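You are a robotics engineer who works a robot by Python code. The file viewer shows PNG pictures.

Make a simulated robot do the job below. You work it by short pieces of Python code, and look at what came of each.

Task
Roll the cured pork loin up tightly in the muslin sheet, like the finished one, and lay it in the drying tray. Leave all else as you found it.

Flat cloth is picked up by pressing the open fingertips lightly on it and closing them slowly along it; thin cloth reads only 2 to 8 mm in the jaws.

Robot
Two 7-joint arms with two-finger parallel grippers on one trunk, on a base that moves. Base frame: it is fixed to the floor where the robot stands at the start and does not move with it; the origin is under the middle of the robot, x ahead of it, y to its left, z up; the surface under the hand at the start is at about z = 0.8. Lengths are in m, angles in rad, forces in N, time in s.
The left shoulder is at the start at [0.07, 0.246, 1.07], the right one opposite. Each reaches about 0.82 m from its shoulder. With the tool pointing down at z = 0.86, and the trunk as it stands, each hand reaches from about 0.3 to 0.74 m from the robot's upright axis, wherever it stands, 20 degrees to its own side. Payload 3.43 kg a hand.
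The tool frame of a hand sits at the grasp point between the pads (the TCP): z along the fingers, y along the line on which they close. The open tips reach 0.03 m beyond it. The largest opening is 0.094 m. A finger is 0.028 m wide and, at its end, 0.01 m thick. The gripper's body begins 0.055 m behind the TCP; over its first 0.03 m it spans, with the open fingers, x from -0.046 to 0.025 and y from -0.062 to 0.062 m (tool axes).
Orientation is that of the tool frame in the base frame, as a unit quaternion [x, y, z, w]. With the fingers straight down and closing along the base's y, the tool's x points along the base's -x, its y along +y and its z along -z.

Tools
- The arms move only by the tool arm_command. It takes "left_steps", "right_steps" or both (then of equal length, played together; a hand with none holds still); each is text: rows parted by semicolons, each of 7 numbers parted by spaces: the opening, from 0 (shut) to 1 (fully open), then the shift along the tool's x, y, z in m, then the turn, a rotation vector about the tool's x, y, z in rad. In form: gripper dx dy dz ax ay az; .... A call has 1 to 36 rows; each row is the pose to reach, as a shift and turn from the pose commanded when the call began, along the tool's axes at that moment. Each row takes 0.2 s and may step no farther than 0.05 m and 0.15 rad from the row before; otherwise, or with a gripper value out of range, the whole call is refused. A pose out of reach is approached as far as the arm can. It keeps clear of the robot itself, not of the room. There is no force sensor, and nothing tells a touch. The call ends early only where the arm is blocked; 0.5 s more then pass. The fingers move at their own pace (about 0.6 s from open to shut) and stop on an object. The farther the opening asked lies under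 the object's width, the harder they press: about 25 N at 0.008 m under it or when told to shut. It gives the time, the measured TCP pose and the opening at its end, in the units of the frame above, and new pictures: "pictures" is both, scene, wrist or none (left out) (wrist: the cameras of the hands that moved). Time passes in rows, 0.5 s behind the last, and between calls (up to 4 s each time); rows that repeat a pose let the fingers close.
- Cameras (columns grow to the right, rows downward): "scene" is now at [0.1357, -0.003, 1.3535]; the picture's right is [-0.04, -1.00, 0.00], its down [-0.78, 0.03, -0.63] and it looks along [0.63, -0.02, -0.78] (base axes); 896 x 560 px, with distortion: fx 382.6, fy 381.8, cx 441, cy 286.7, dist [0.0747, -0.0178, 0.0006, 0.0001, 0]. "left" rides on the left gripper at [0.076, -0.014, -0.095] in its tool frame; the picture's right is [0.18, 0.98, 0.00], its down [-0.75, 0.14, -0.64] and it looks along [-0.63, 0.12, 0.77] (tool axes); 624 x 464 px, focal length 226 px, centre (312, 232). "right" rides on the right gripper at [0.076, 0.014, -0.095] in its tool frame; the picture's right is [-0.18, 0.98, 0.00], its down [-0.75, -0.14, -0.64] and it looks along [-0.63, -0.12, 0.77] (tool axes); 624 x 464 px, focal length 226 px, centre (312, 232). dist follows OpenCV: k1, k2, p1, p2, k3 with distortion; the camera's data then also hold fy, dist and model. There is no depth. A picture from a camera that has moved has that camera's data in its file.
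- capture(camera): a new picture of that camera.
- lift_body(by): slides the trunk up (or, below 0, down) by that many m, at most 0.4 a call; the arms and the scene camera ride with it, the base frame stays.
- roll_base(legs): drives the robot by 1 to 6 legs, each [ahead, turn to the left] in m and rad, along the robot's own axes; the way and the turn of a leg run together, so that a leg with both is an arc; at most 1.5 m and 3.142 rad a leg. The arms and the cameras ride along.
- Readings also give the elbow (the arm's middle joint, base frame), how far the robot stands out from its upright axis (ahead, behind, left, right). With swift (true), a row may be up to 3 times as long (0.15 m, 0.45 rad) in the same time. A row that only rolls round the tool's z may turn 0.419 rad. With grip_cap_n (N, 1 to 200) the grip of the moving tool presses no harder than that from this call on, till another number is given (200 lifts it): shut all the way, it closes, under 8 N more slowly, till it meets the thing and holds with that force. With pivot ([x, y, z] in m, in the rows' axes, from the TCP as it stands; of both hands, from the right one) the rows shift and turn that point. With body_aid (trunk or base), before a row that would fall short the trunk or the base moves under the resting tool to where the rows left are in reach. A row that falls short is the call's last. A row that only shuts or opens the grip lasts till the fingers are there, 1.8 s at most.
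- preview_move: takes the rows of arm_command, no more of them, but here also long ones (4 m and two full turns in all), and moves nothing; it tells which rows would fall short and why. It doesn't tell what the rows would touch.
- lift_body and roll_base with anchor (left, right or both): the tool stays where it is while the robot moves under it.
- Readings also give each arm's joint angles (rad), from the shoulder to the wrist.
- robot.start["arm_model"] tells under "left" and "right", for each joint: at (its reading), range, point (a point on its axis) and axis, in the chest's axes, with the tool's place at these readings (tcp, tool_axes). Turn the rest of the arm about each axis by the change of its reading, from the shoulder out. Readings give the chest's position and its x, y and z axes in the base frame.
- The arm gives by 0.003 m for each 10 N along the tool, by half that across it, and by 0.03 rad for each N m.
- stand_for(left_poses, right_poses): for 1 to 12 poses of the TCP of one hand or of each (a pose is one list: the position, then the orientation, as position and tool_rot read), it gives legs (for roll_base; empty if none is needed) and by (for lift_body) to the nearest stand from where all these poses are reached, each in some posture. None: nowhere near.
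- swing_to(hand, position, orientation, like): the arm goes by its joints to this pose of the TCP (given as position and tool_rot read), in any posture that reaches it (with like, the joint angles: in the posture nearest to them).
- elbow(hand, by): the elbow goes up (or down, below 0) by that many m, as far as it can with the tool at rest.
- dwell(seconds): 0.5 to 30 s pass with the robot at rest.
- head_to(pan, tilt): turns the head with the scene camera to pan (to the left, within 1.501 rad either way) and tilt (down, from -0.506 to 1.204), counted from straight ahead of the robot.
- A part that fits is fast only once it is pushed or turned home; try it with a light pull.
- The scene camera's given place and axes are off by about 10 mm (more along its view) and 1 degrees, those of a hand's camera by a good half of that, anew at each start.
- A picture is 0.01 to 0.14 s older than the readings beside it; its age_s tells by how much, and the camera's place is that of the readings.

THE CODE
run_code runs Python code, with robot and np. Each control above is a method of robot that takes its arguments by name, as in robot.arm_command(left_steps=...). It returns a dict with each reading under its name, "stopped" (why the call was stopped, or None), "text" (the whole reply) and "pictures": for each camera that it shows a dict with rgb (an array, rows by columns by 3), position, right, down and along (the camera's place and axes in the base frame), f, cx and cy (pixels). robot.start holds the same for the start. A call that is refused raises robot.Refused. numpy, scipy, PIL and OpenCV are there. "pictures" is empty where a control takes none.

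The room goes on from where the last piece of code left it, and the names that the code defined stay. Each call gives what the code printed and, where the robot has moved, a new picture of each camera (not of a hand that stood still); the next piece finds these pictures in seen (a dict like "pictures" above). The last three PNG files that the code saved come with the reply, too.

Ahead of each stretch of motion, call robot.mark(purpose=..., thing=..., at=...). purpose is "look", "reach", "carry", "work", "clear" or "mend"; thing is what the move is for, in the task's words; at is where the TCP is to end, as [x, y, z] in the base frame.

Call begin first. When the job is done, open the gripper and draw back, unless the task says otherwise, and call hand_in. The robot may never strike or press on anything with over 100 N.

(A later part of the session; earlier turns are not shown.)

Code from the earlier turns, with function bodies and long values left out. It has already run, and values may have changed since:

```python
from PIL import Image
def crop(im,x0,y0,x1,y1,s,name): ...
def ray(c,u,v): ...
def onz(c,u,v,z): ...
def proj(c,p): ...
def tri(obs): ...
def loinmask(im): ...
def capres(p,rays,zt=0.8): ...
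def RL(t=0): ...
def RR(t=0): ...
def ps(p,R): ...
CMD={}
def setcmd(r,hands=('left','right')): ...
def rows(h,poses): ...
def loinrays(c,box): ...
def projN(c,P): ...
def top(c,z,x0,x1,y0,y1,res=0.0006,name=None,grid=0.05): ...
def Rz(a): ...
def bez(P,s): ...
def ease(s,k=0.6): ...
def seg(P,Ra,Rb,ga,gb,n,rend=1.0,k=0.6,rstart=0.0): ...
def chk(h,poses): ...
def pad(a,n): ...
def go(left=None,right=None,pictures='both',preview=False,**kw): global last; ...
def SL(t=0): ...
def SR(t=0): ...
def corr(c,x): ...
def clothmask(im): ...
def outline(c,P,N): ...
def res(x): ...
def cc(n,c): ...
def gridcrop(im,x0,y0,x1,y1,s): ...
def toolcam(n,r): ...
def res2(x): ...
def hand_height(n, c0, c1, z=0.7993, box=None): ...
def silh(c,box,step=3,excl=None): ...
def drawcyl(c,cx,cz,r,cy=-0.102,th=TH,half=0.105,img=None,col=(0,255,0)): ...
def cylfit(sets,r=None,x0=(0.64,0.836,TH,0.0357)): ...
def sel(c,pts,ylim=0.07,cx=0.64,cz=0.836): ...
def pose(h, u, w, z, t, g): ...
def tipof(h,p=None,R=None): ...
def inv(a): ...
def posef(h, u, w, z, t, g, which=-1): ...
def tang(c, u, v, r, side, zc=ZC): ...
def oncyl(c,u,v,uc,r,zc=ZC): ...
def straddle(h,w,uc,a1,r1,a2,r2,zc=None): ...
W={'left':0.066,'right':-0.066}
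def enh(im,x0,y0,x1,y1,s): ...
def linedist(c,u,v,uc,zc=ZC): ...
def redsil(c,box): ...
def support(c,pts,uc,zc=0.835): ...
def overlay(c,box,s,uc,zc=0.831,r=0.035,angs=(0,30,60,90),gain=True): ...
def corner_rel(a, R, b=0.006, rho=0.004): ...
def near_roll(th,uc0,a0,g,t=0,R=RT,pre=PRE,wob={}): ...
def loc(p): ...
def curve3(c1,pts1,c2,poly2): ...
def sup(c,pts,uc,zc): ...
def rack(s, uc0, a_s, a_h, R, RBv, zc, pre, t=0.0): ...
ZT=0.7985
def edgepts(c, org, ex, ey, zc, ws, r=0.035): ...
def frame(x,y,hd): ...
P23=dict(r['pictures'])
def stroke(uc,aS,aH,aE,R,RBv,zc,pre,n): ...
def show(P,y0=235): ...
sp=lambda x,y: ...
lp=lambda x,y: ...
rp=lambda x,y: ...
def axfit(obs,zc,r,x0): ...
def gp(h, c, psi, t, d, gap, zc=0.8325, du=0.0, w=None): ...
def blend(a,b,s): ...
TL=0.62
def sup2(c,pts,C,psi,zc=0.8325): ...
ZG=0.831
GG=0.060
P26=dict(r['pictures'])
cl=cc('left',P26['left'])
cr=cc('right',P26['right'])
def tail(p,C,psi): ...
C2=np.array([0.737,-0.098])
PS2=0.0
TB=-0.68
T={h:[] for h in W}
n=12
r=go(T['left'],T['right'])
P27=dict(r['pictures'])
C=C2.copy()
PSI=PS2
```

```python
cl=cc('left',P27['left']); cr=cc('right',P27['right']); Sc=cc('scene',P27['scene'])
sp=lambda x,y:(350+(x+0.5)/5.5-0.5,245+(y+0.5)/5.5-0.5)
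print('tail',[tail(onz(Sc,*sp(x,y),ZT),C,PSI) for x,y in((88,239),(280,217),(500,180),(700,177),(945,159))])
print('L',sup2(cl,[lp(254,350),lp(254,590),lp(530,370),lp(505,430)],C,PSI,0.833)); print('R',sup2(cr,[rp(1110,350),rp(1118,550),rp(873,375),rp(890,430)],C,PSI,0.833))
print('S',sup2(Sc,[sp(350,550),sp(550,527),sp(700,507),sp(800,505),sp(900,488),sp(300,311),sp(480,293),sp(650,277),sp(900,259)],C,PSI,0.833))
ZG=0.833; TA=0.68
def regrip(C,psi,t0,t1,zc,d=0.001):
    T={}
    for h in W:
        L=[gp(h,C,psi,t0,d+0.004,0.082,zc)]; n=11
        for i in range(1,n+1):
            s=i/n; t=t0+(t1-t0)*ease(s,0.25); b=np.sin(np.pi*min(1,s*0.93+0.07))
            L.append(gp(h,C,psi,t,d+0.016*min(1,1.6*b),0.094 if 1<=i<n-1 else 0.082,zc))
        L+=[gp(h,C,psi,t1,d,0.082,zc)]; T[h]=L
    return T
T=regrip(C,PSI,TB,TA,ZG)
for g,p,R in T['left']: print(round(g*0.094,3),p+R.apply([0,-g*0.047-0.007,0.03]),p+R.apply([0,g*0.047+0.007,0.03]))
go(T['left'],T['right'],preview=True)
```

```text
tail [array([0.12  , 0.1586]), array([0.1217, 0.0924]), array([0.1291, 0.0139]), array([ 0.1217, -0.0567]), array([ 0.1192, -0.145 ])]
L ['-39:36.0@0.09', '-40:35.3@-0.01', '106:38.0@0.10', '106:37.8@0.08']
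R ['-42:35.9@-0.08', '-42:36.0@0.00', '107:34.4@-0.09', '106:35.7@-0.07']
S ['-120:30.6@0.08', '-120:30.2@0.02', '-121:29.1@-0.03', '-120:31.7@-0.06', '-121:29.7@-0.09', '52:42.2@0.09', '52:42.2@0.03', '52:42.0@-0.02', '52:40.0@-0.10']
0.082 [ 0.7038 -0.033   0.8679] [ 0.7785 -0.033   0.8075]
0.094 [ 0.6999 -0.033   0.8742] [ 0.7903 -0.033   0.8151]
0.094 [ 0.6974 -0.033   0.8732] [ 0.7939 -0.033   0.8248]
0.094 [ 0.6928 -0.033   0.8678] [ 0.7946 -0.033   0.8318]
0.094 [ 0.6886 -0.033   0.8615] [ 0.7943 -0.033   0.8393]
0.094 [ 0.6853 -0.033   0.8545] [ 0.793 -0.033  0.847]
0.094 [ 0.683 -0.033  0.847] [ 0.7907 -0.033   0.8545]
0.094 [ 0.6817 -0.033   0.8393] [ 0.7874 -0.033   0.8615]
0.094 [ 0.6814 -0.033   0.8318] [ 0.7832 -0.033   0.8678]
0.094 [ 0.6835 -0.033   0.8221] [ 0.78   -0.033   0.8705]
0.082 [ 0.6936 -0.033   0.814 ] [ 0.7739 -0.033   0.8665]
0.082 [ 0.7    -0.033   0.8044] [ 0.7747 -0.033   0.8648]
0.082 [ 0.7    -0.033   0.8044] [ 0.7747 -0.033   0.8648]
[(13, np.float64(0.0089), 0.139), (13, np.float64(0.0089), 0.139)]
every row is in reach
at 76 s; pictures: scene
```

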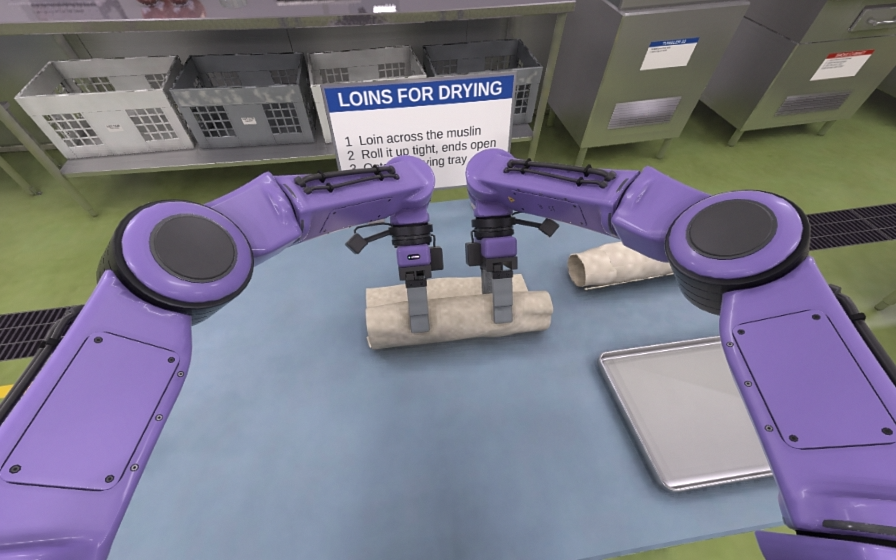

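```python
C=np.array([0.7385,-0.098]); ZG=0.8345; TA=0.66; TB2=-0.72
T=regrip(C,PSI,TB,TA,ZG)
for h in W: T[h]=T[h][:-1]
def wind(C,C2,psi,t0,t1,zc,zc2,d=0.001,n=12):
    return {h:[gp(h,C,psi,t0,d,GG,zc)]+[gp(h,C+(C2-C)*i/n,psi,t0+(t1-t0)*ease(i/n,0.45),d,GG,zc+(zc2-zc)*i/n) for i in range(1,n+1)] for h in W}
C2=np.array([0.732,-0.098]); T2=wind(C,C2,PSI,TA,TB2,ZG,ZG-0.001)
go(T['left']+T2['left'],T['right']+T2['right'],preview=True)
robot.mark(purpose="work",thing="cured pork loin in the muslin",at=[float(x) for x in T2['left'][-1][1]])
r=go(T['left'],T['right']); P28=dict(r['pictures']); show(P28,245)
```

```text
[(25, np.float64(0.0088), 0.14), (25, np.float64(0.0088), 0.14)]
every row is in reach
left t 79.4 pos [0.7191, -0.0311, 0.859] err [-0.0014  0.0019 -0.0008] roterr [-0.0018  0.0031 -0.0036] gap 0.082 q [2.494, -0.138, 0.703, 2.094, -1.564, -0.813, 0.901]
right t 79.4 pos [0.7205, -0.1649, 0.86] err [ 0.     -0.0009  0.    ] roterr [-0.0026  0.0022 -0.0054] gap 0.0818 q [2.145, 0.62, 0.827, 2.283, -1.897, -1.187, 0.565]
at 79 s; pictures: scene, right, left, a.png, b.png
```

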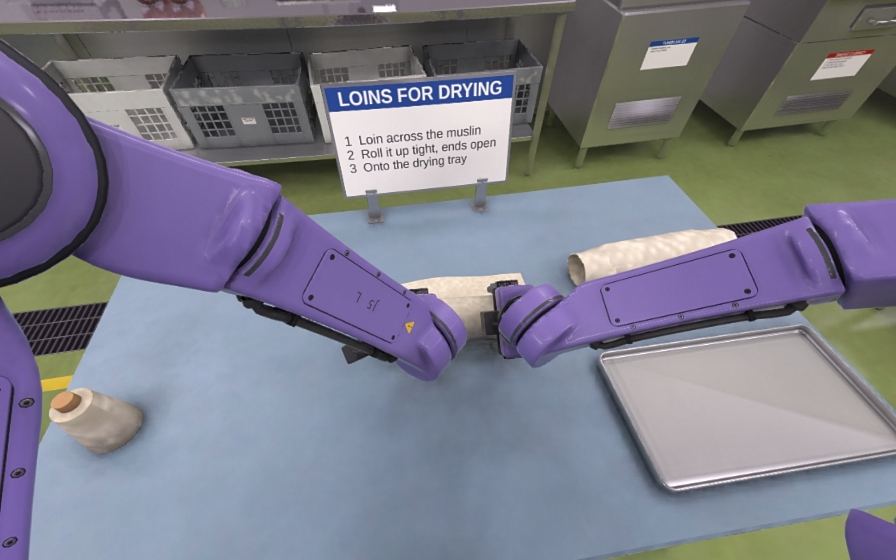

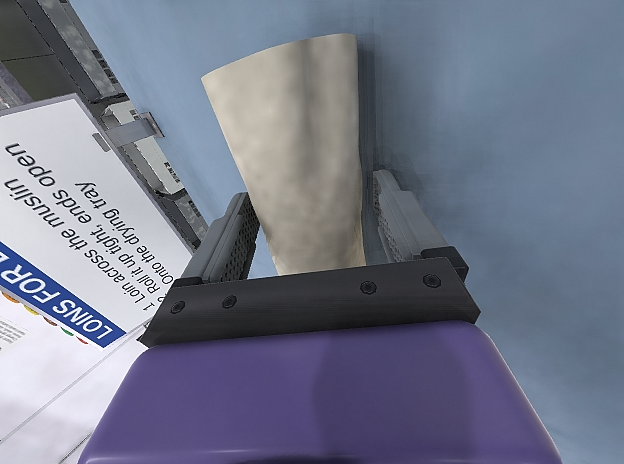

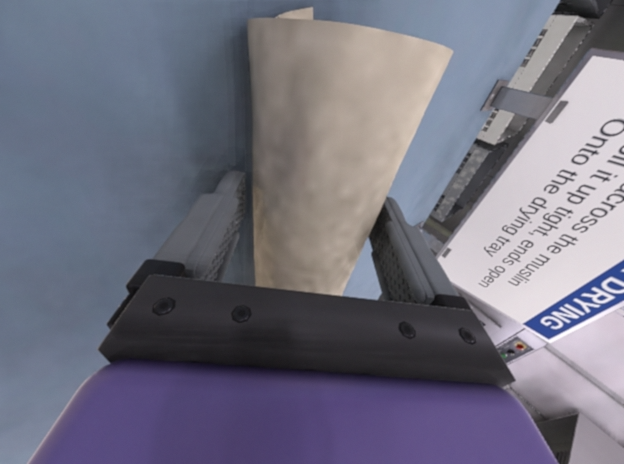

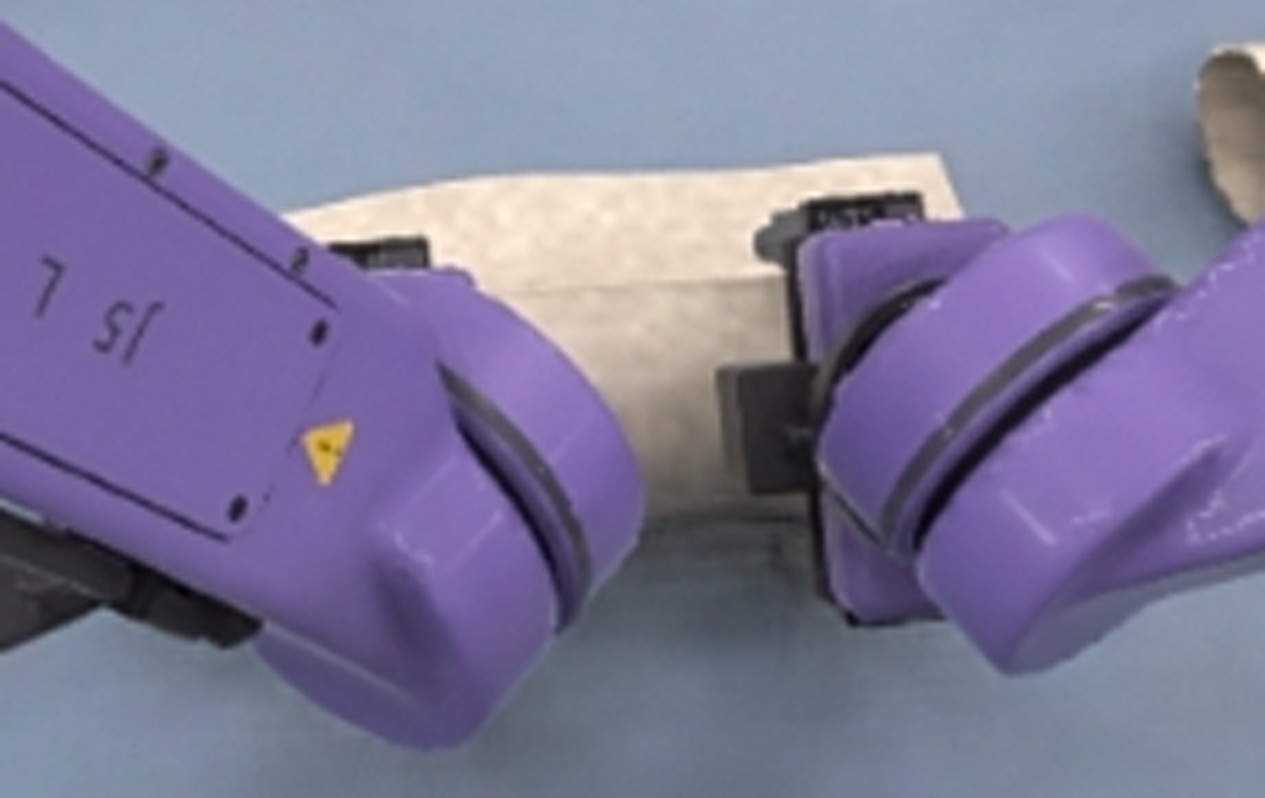

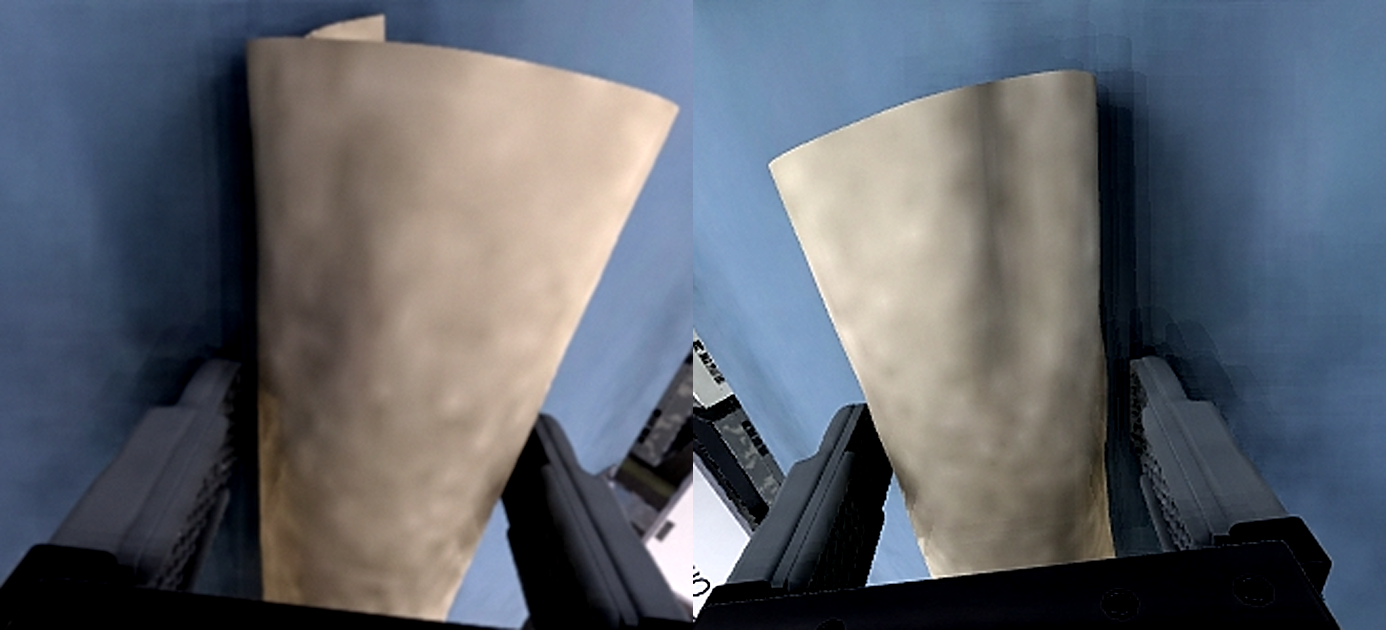

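```python
cl=cc('left',P28['left']); cr=cc('right',P28['right'])
print('L',sup2(cl,[lp(259,380),lp(263,590),lp(553,380),lp(505,490),lp(446,615)],C,PSI,ZG)); print('R',sup2(cr,[rp(1105,370),rp(1112,550),rp(858,385),rp(895,475),rp(930,572)],C,PSI,ZG))
r=go(T2['left'],T2['right']); P29=dict(r['pictures']); show(P29,245); C=C2.copy()
```

```text
L ['-116:35.7@0.08', '-118:32.7@-0.01', '26:42.0@0.10', '26:42.4@0.06', '27:41.7@-0.00']
R ['-120:35.3@-0.08', '-120:34.2@-0.00', '28:37.8@-0.09', '28:38.0@-0.06', '27:39.9@-0.01']
left t 83.1 pos [0.7536, -0.031, 0.855] err [ 0.0002  0.002  -0.0026] roterr [-0.0065  0.0013 -0.0051] gap 0.0674 q [1.749, -0.005, 0.902, 0.873, 0.278, -2.166, -0.087]
right t 83.1 pos [0.7529, -0.1624, 0.8571] err [-0.0005  0.0016 -0.0007] roterr [-0.0033 -0.0018 -0.0048] gap 0.0673 q [1.785, 0.14, 0.871, 0.967, 0.204, -2.269, -0.225]
at 83 s; pictures: scene, right, left, a.png, b.png
```

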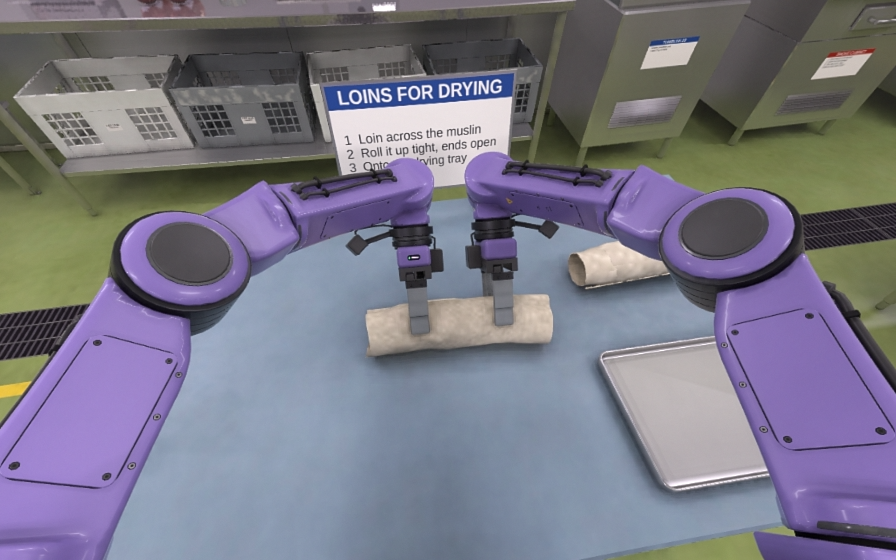

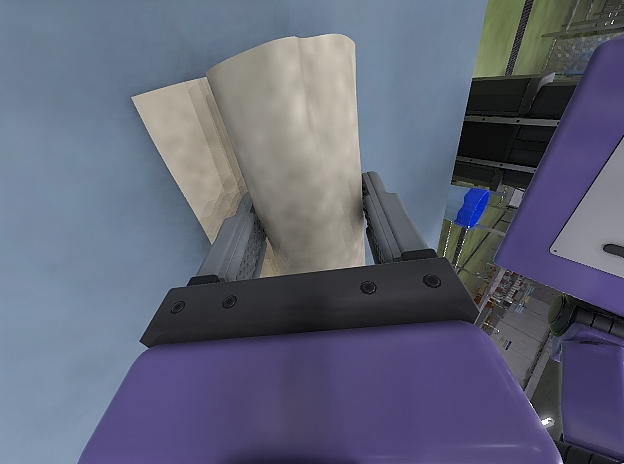

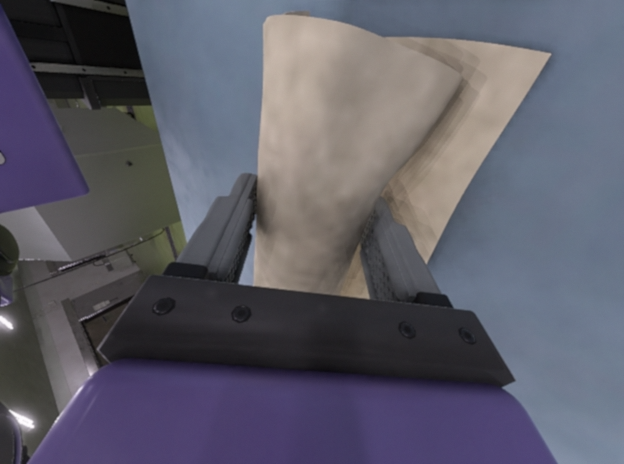

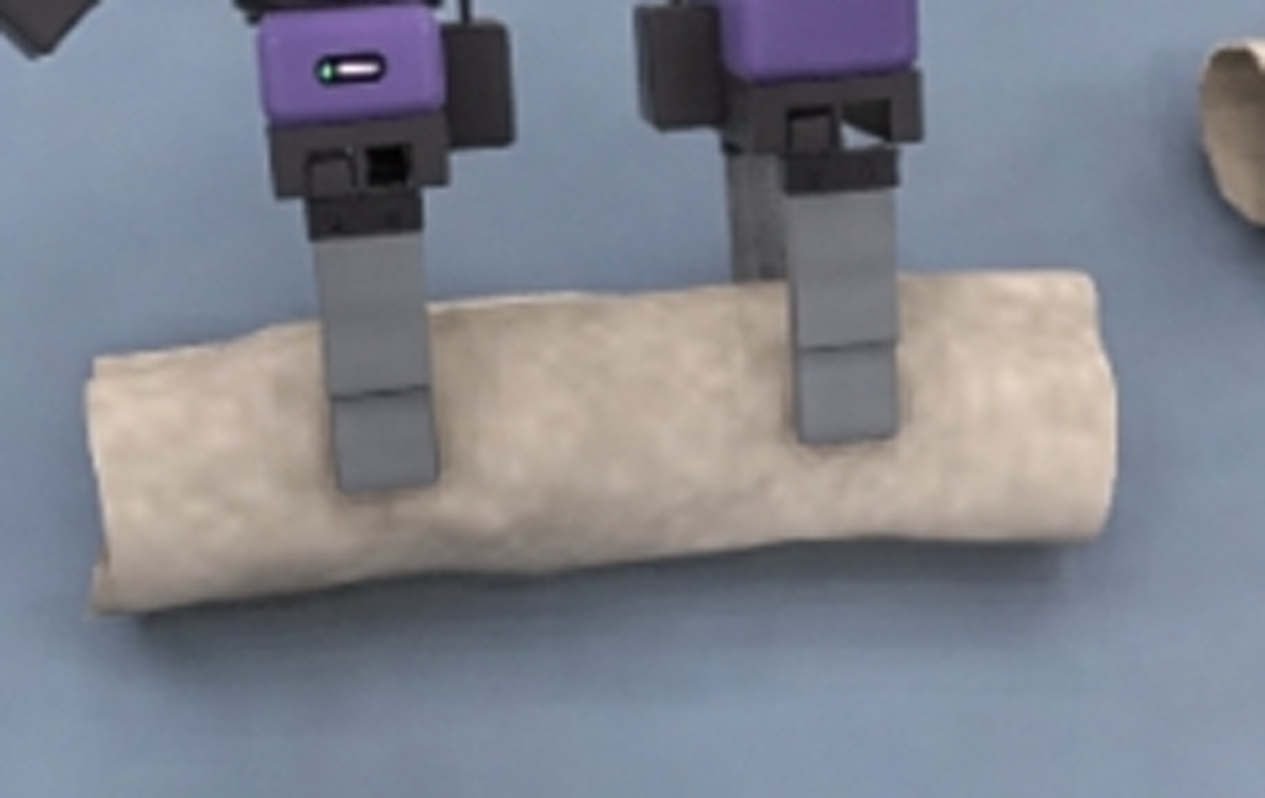

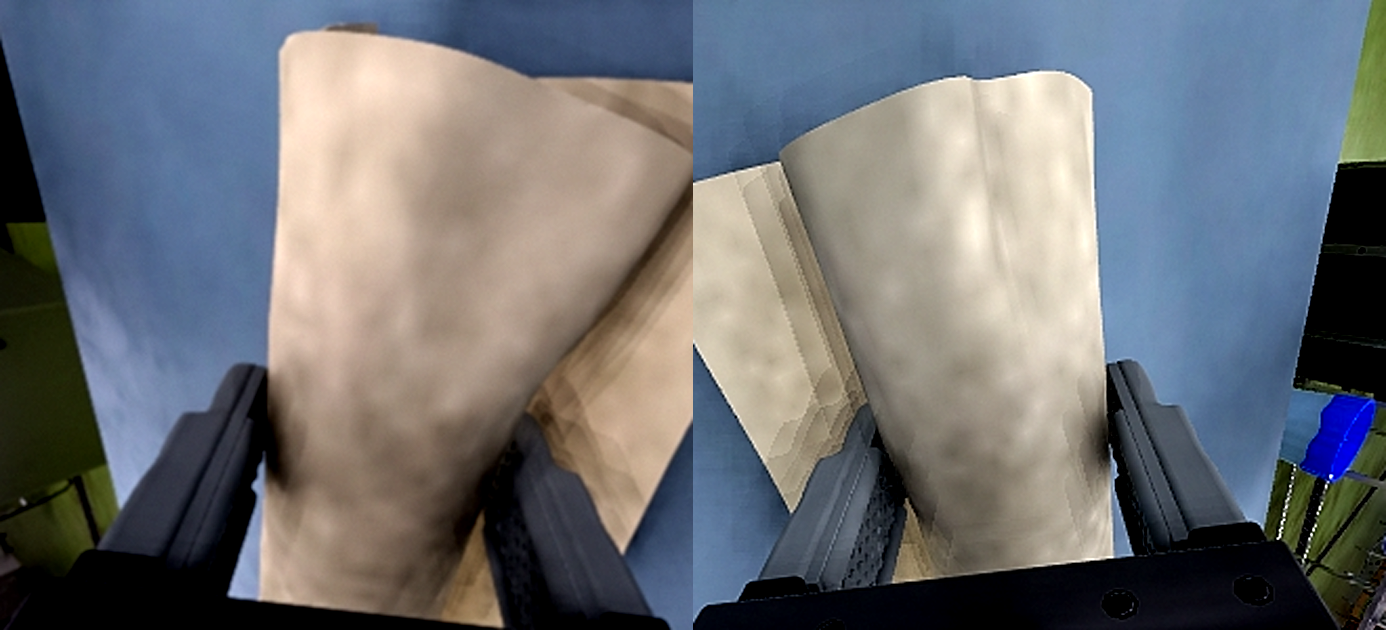

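```python
cl=cc('left',P29['left']); cr=cc('right',P29['right']); Sc=cc('scene',P29['scene'])
print('tail L',[tail(onz(cl,u,v,ZT),C,PSI) for u,v in((552,54),(490,155),(428,262))],'R',[tail(onz(cr,u,v,ZT),C,PSI) for u,v in((131,97),(170,172),(211,243))])
zc=0.8335
print('L',sup2(cl,[lp(269,350),lp(261,590),lp(545,375),lp(505,430),lp(445,590)],C,PSI,zc)); print('R',sup2(cr,[rp(1106,350),rp(1112,550),rp(860,375),rp(885,445),rp(930,570)],C,PSI,zc))
print('S',sup2(Sc,[sp(350,580),sp(520,573),sp(700,552),sp(850,536),sp(300,323),sp(480,306),sp(650,291),sp(900,274)],C,PSI,zc))
print('ends',tail(onz(Sc,*sp(95,460),0.86),C,PSI),tail(onz(Sc,*sp(1115,410),0.86),C,PSI))
top(Sc,0.812,0.42,0.92,-0.72,0.1,0.0006,'a.png');
top(cc('scene',P23['scene']),0.812,0.42,0.92,-0.72,0.1,0.0006,'b.png');
```

```text
tail L [array([0.0705, 0.1562]), array([0.0724, 0.1196]), array([0.0779, 0.0519])] R [array([ 0.064 , -0.1445]), array([ 0.067 , -0.1084]), array([ 0.069 , -0.0555])]
L ['-39:30.2@0.09', '-38:30.7@-0.01', '106:42.2@0.10', '108:38.2@0.08', '108:39.6@0.01']
R ['-41:33.3@-0.09', '-41:31.4@-0.00', '108:38.4@-0.10', '107:39.5@-0.07', '106:42.0@-0.02']
S ['-120:36.0@0.08', '-119:39.5@0.03', '-119:39.1@-0.02', '-119:39.1@-0.07', '52:41.1@0.09', '52:40.9@0.03', '53:40.3@-0.02', '53:37.9@-0.10']
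ends [-0.0094  0.1473] [-0.0285 -0.143 ]
at 83 s; pictures: a.png, b.png
```

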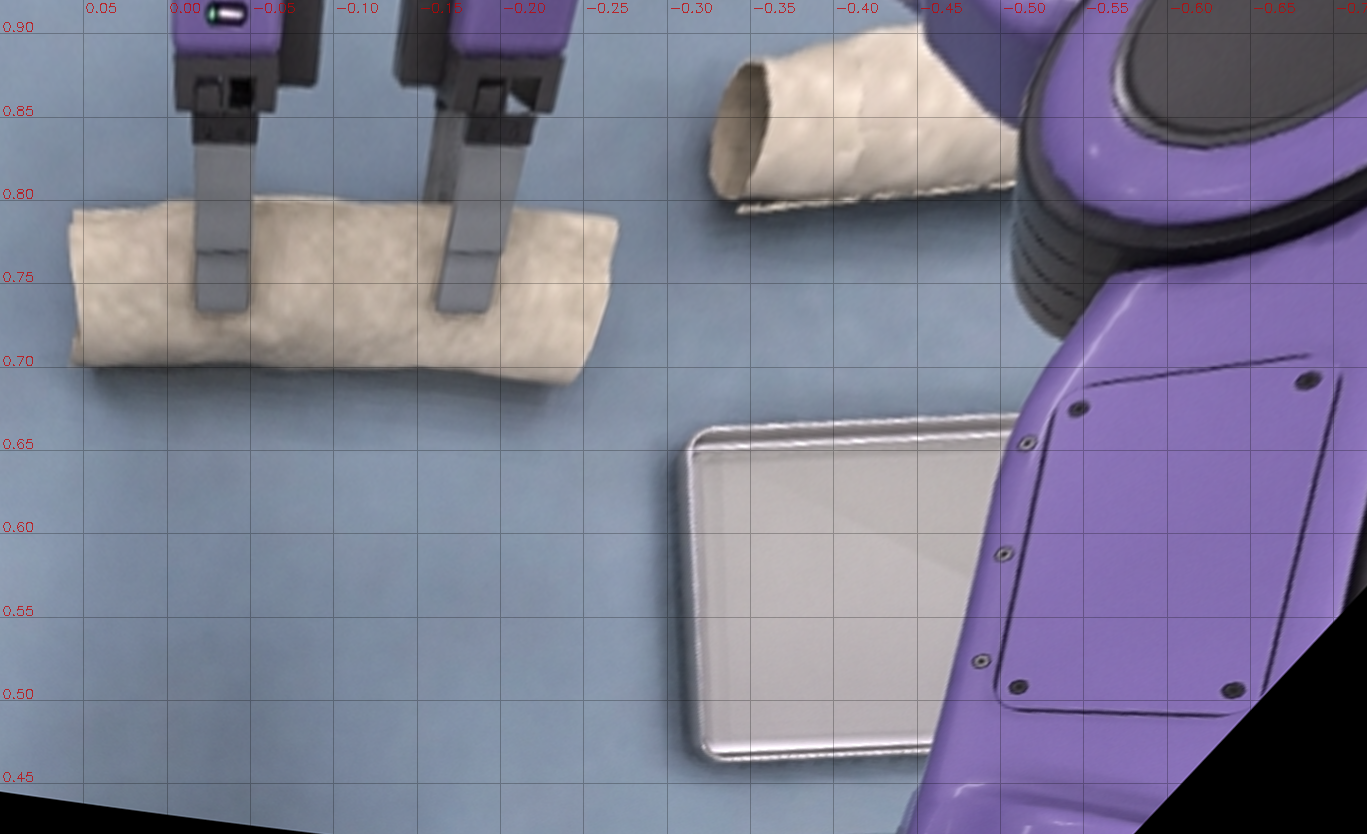

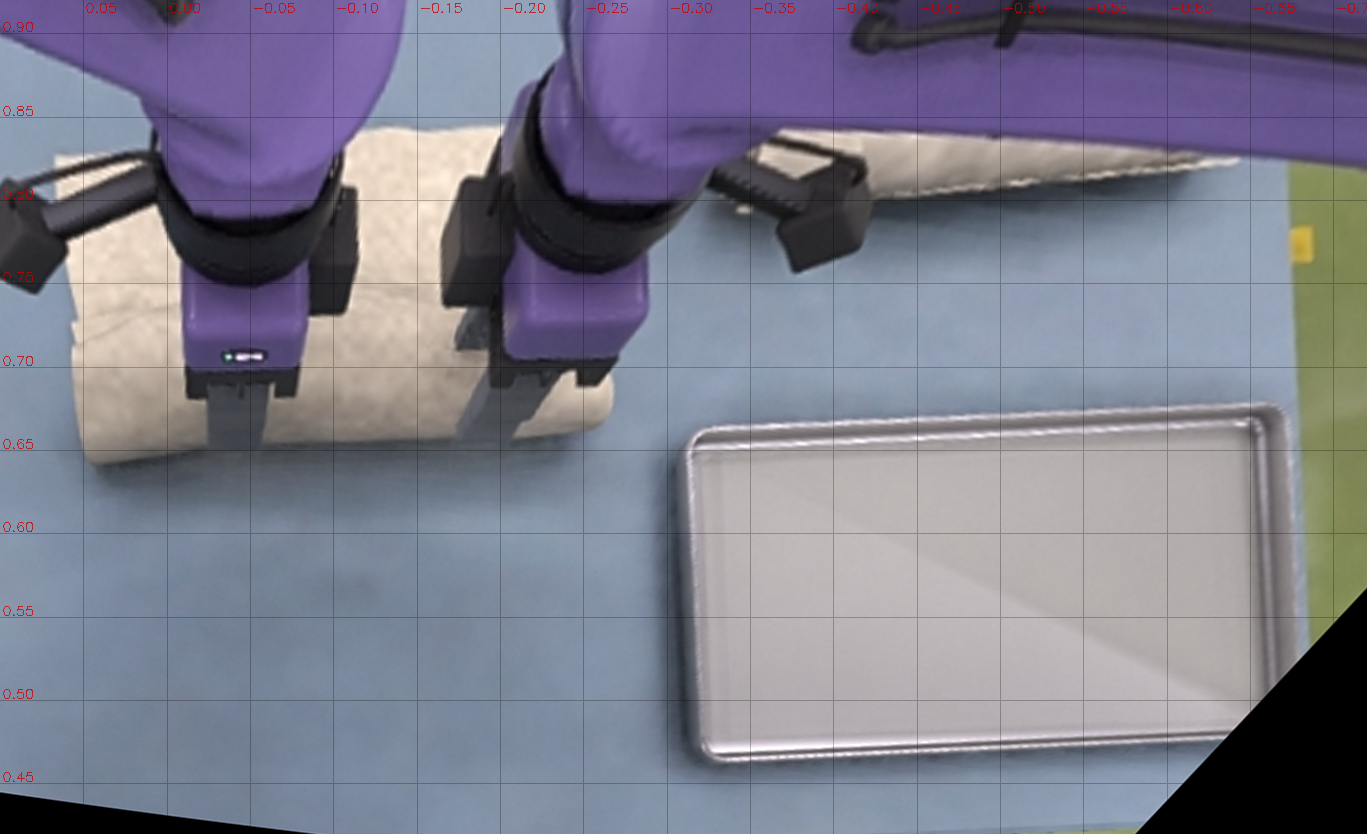

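```python
C=np.array([0.733,-0.098]); ZG=0.8325; TA=0.66
T=regrip(C,PSI,TB2,TA,ZG)
for h in W: T[h]=T[h][:-1]
C2=np.array([0.728,-0.098]); T2=wind(C,C2,PSI,TA,-0.72,ZG,ZG)
go(T['left']+T2['left'],T['right']+T2['right'],preview=True)
robot.mark(purpose="work",thing="cured pork loin in the muslin",at=[float(x) for x in T2['left'][-1][1]])
r=go(T['left'],T['right']); P30=dict(r['pictures'])
Image.fromarray(np.hstack([P30['left']['rgb'],P30['right']['rgb']])).save('c.png')
if not r['stopped'] and max(abs(r[h+'_position'][2]-CMD[h][0][2]) for h in W)<0.005:
    r=go(T2['left'],T2['right']); P31=dict(r['pictures']); show(P31,245); C=C2.copy()
```

```text
[(25, np.float64(0.0089), 0.141), (25, np.float64(0.0089), 0.141)]
every row is in reach
left t 86.0 pos [0.7159, -0.032, 0.8575] err [ 0.0009  0.001  -0.0003] roterr [-0.0022  0.0035 -0.0023] gap 0.0821 q [2.552, -0.199, 0.686, 2.108, -1.557, -0.738, 0.916]
right t 86.0 pos [0.7154, -0.1631, 0.8596] err [0.0004 0.0009 0.0016] roterr [ 0.0027  0.0022 -0.0036] gap 0.0819 q [2.215, 0.576, 0.766, 2.304, -1.908, -1.127, 0.604]
left t 89.5 pos [0.7513, -0.0317, 0.8618] err [0.0019 0.0013 0.0052] roterr [-0.001  -0.0031 -0.0026] gap 0.0747 q [1.766, -0.007, 0.89, 0.883, 0.293, -2.166, -0.082]
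right t 89.5 pos [0.7491, -0.1617, 0.8611] err [-0.0003  0.0023  0.0043] roterr [ 0.0007 -0.0031 -0.0063] gap 0.075 q [1.81, 0.134, 0.838, 0.986, 0.229, -2.248, -0.25]
at 89 s; pictures: scene, right, left, c.png, a.png, b.png
```

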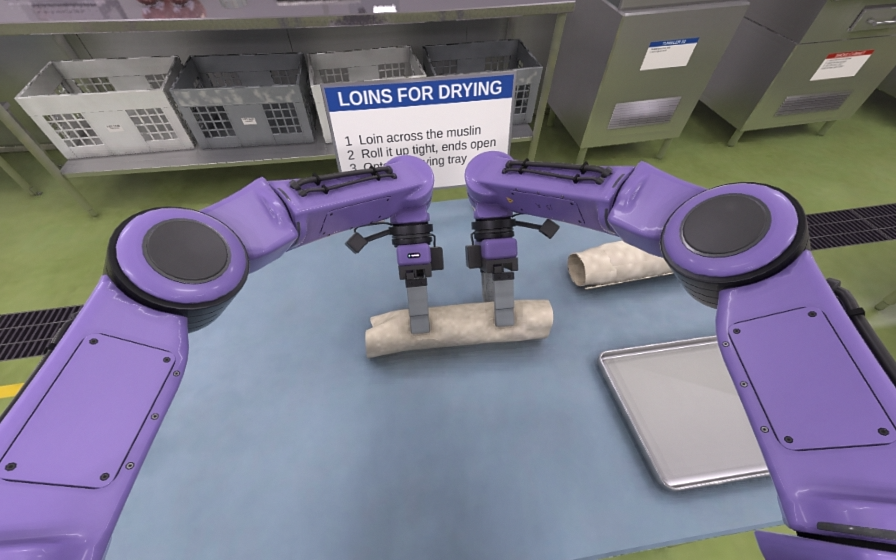

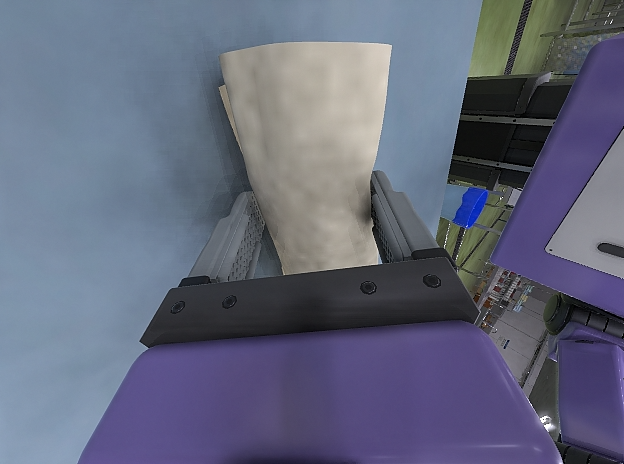

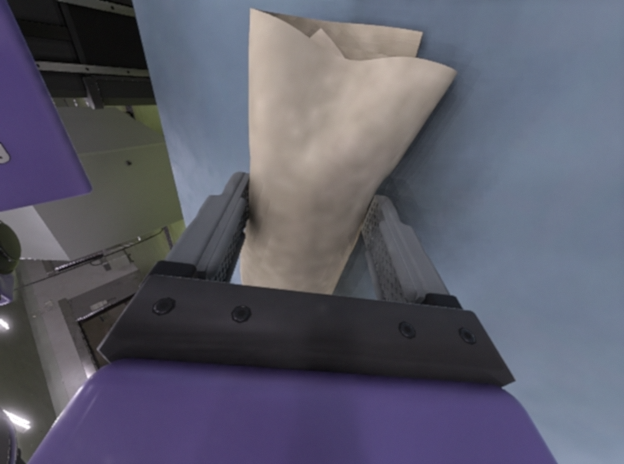

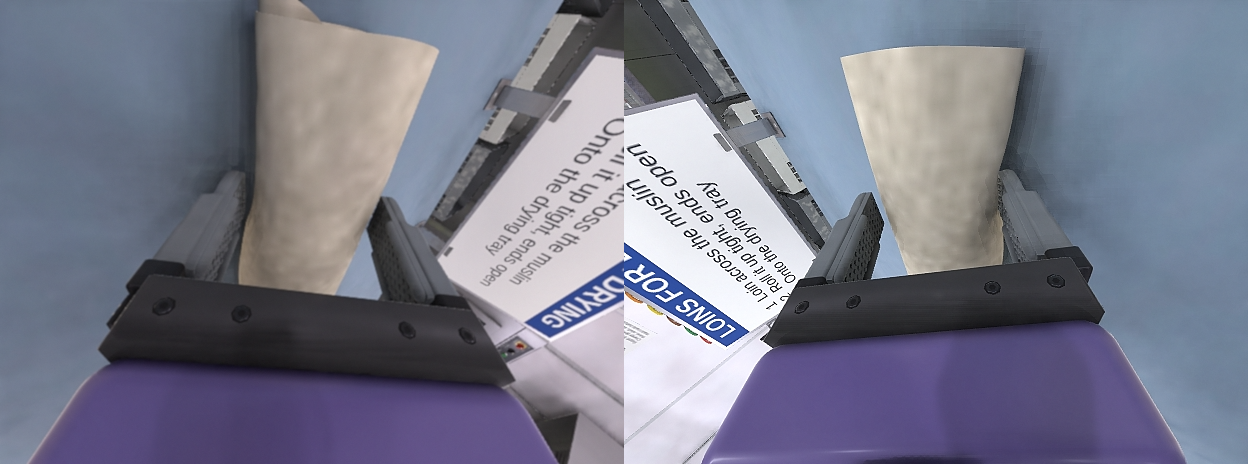

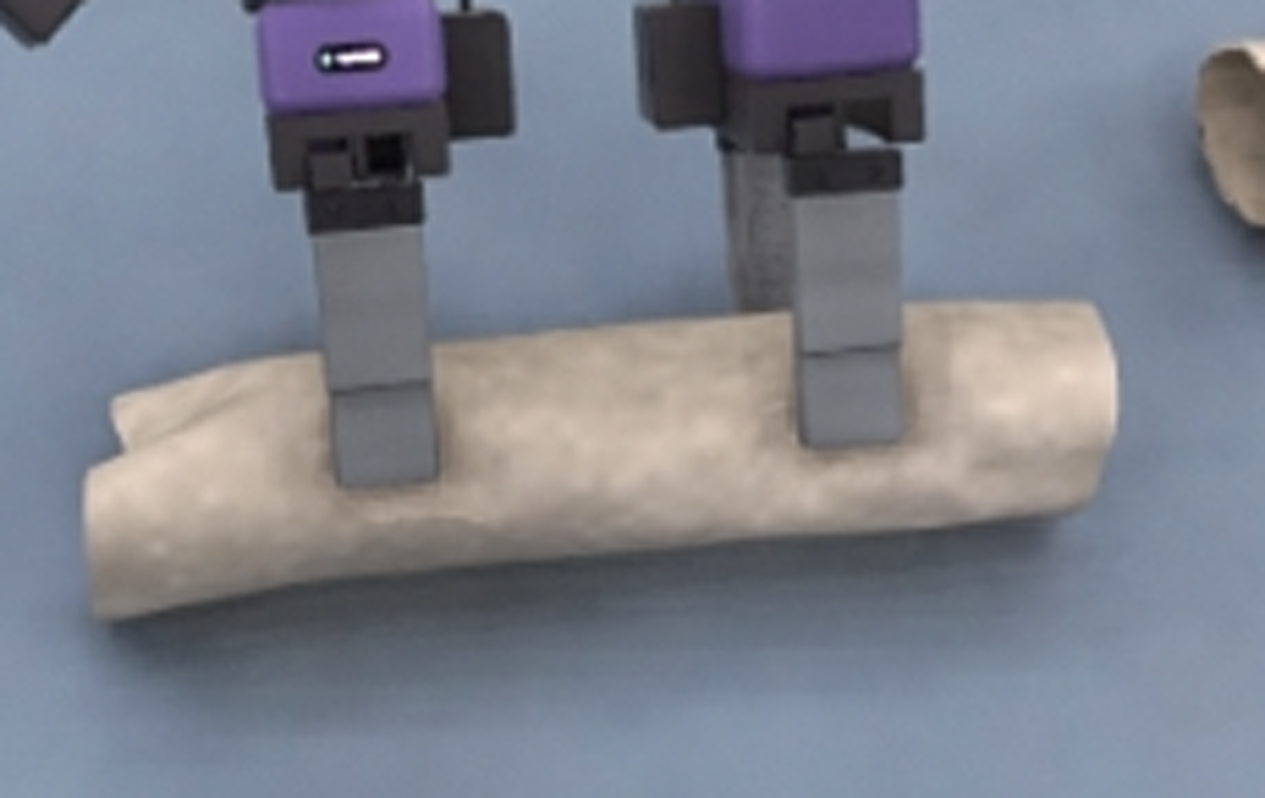

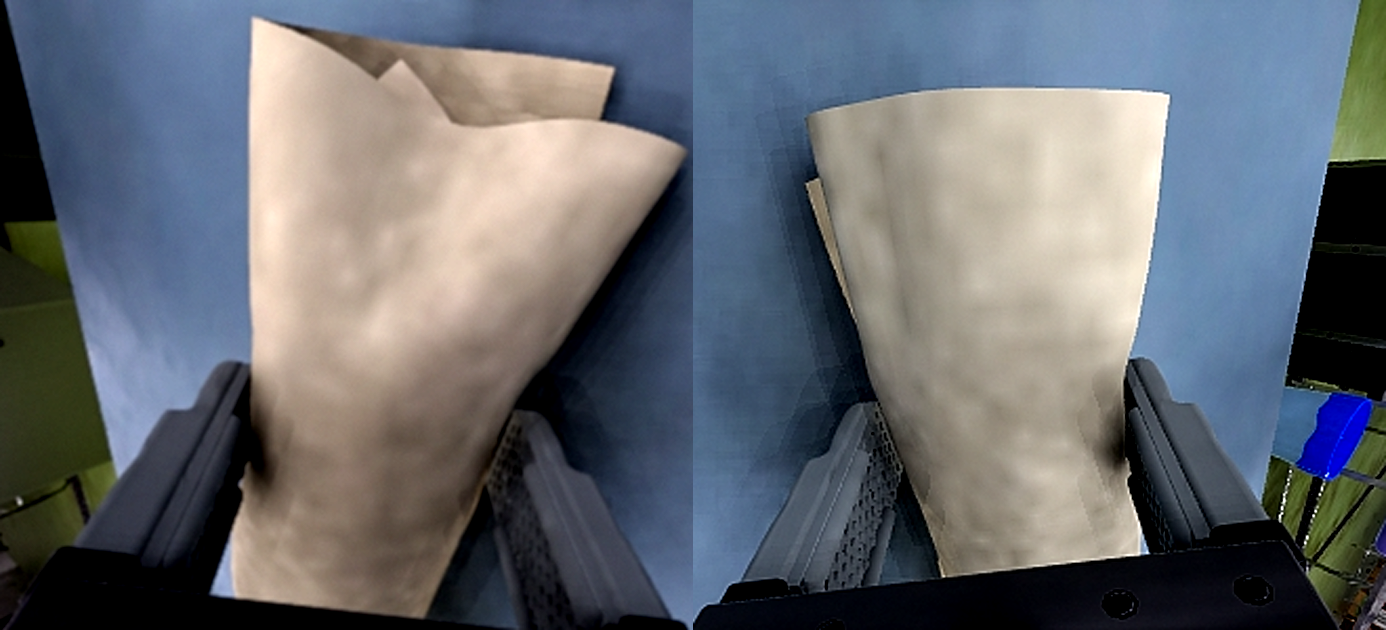

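```python
C=np.array([0.7295,-0.098]); ZG=0.8365
base=[(-0.72,0.002,0.086,0),(-0.70,0.014,0.094,0),(-0.62,0.032,0.094,0.02),(-0.5,0.048,0.094,0.12),(-0.37,0.056,0.094,0.32),(-0.24,0.058,0.094,0.58),(-0.12,0.056,0.094,0.82),(-0.03,0.052,0.094,0.96),(0,0.048,0.094,1)]
B=[gp('right',C,PSI,t,d,g,ZG,w=-0.066+0.068*s) for t,d,g,s in base]
ws_=[0,0,0.005,0.02,0.05,0.085,0.125,0.16,0.185]; du_=[0,0,0,0,-0.005,-0.015,-0.03,-0.045,-0.055]; dz_=[0,0,0,0.003,0.01,0.025,0.045,0.06,0.07]
A=[gp('left',C,PSI,t,d,g,ZG+dz,du=du,w=0.066+w) for (t,d,g,s),w,du,dz in zip(base,ws_,du_,dz_)]
go(A,B,preview=True)
robot.mark(purpose="reach",thing="rolled pork loin",at=[0.7295,-0.096,0.837])
r=go(A,B); P32=dict(r['pictures']); show(P32,245)
```

```text
[(9, np.float64(0.0515), 0.13), (9, np.float64(0.0211), 0.13)]
every row is in reach
Traceback (most recent call last):
  File "code64", line 9, in <module>
    r=go(A,B); P32=dict(r['pictures']); show(P32,245)
  File "code7", line 48, in go
    r=robot.arm_command(pictures=pictures,**args,**kw); last=r
Refused: row 7 steps farther than a row can; nothing moved
at 89 s; pictures: scene
```

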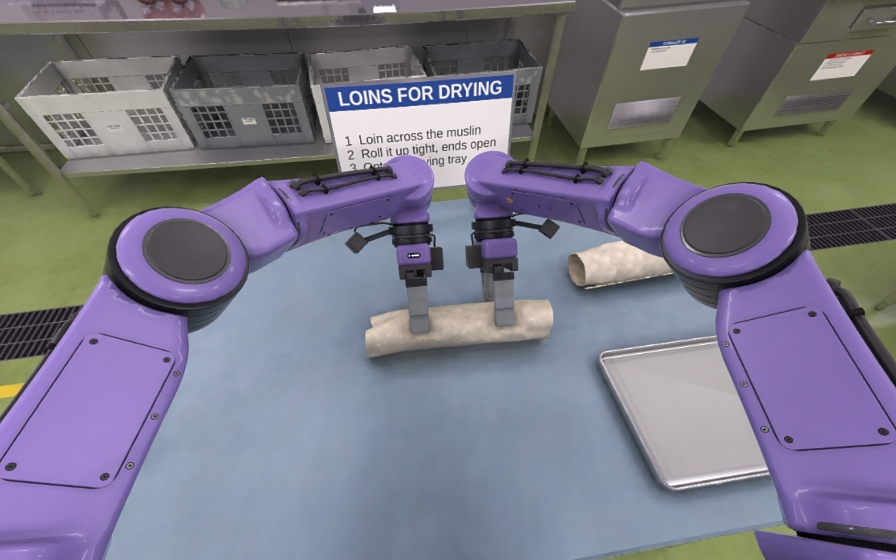

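```python
ws_=[0,0,0.005,0.02,0.048,0.08,0.113,0.143,0.163]; du_=[0,0,0,0,-0.004,-0.012,-0.022,-0.032,-0.04]; dz_=[0,0,0,0.003,0.01,0.023,0.038,0.052,0.062]
A=[gp('left',C,PSI,t,d,g,ZG+dz,du=du,w=0.066+w) for (t,d,g,s),w,du,dz in zip(base,ws_,du_,dz_)]
print(chk('left',A))
r=go(A,B); P32=dict(r['pictures']); show(P32,245)
```

```text
(9, np.float64(0.0417), 0.13)
left t 91.8 pos [0.6913, 0.1322, 0.9762] err [ 0.0008  0.0022 -0.0011] roterr [-0.0014  0.0014 -0.0085] gap 0.0936 q [2.562, 0.775, 0.78, 2.094, -0.538, -1.529, -0.091]
right t 91.8 pos [0.7297, -0.0953, 0.915] err [-0.0008  0.0007 -0.0005] roterr [ 0.0014 -0.0014 -0.0028] gap 0.0942 q [2.199, 0.305, 0.962, 1.721, -0.599, -1.368, -0.162]
at 92 s; pictures: scene, right, left, a.png, b.png
```

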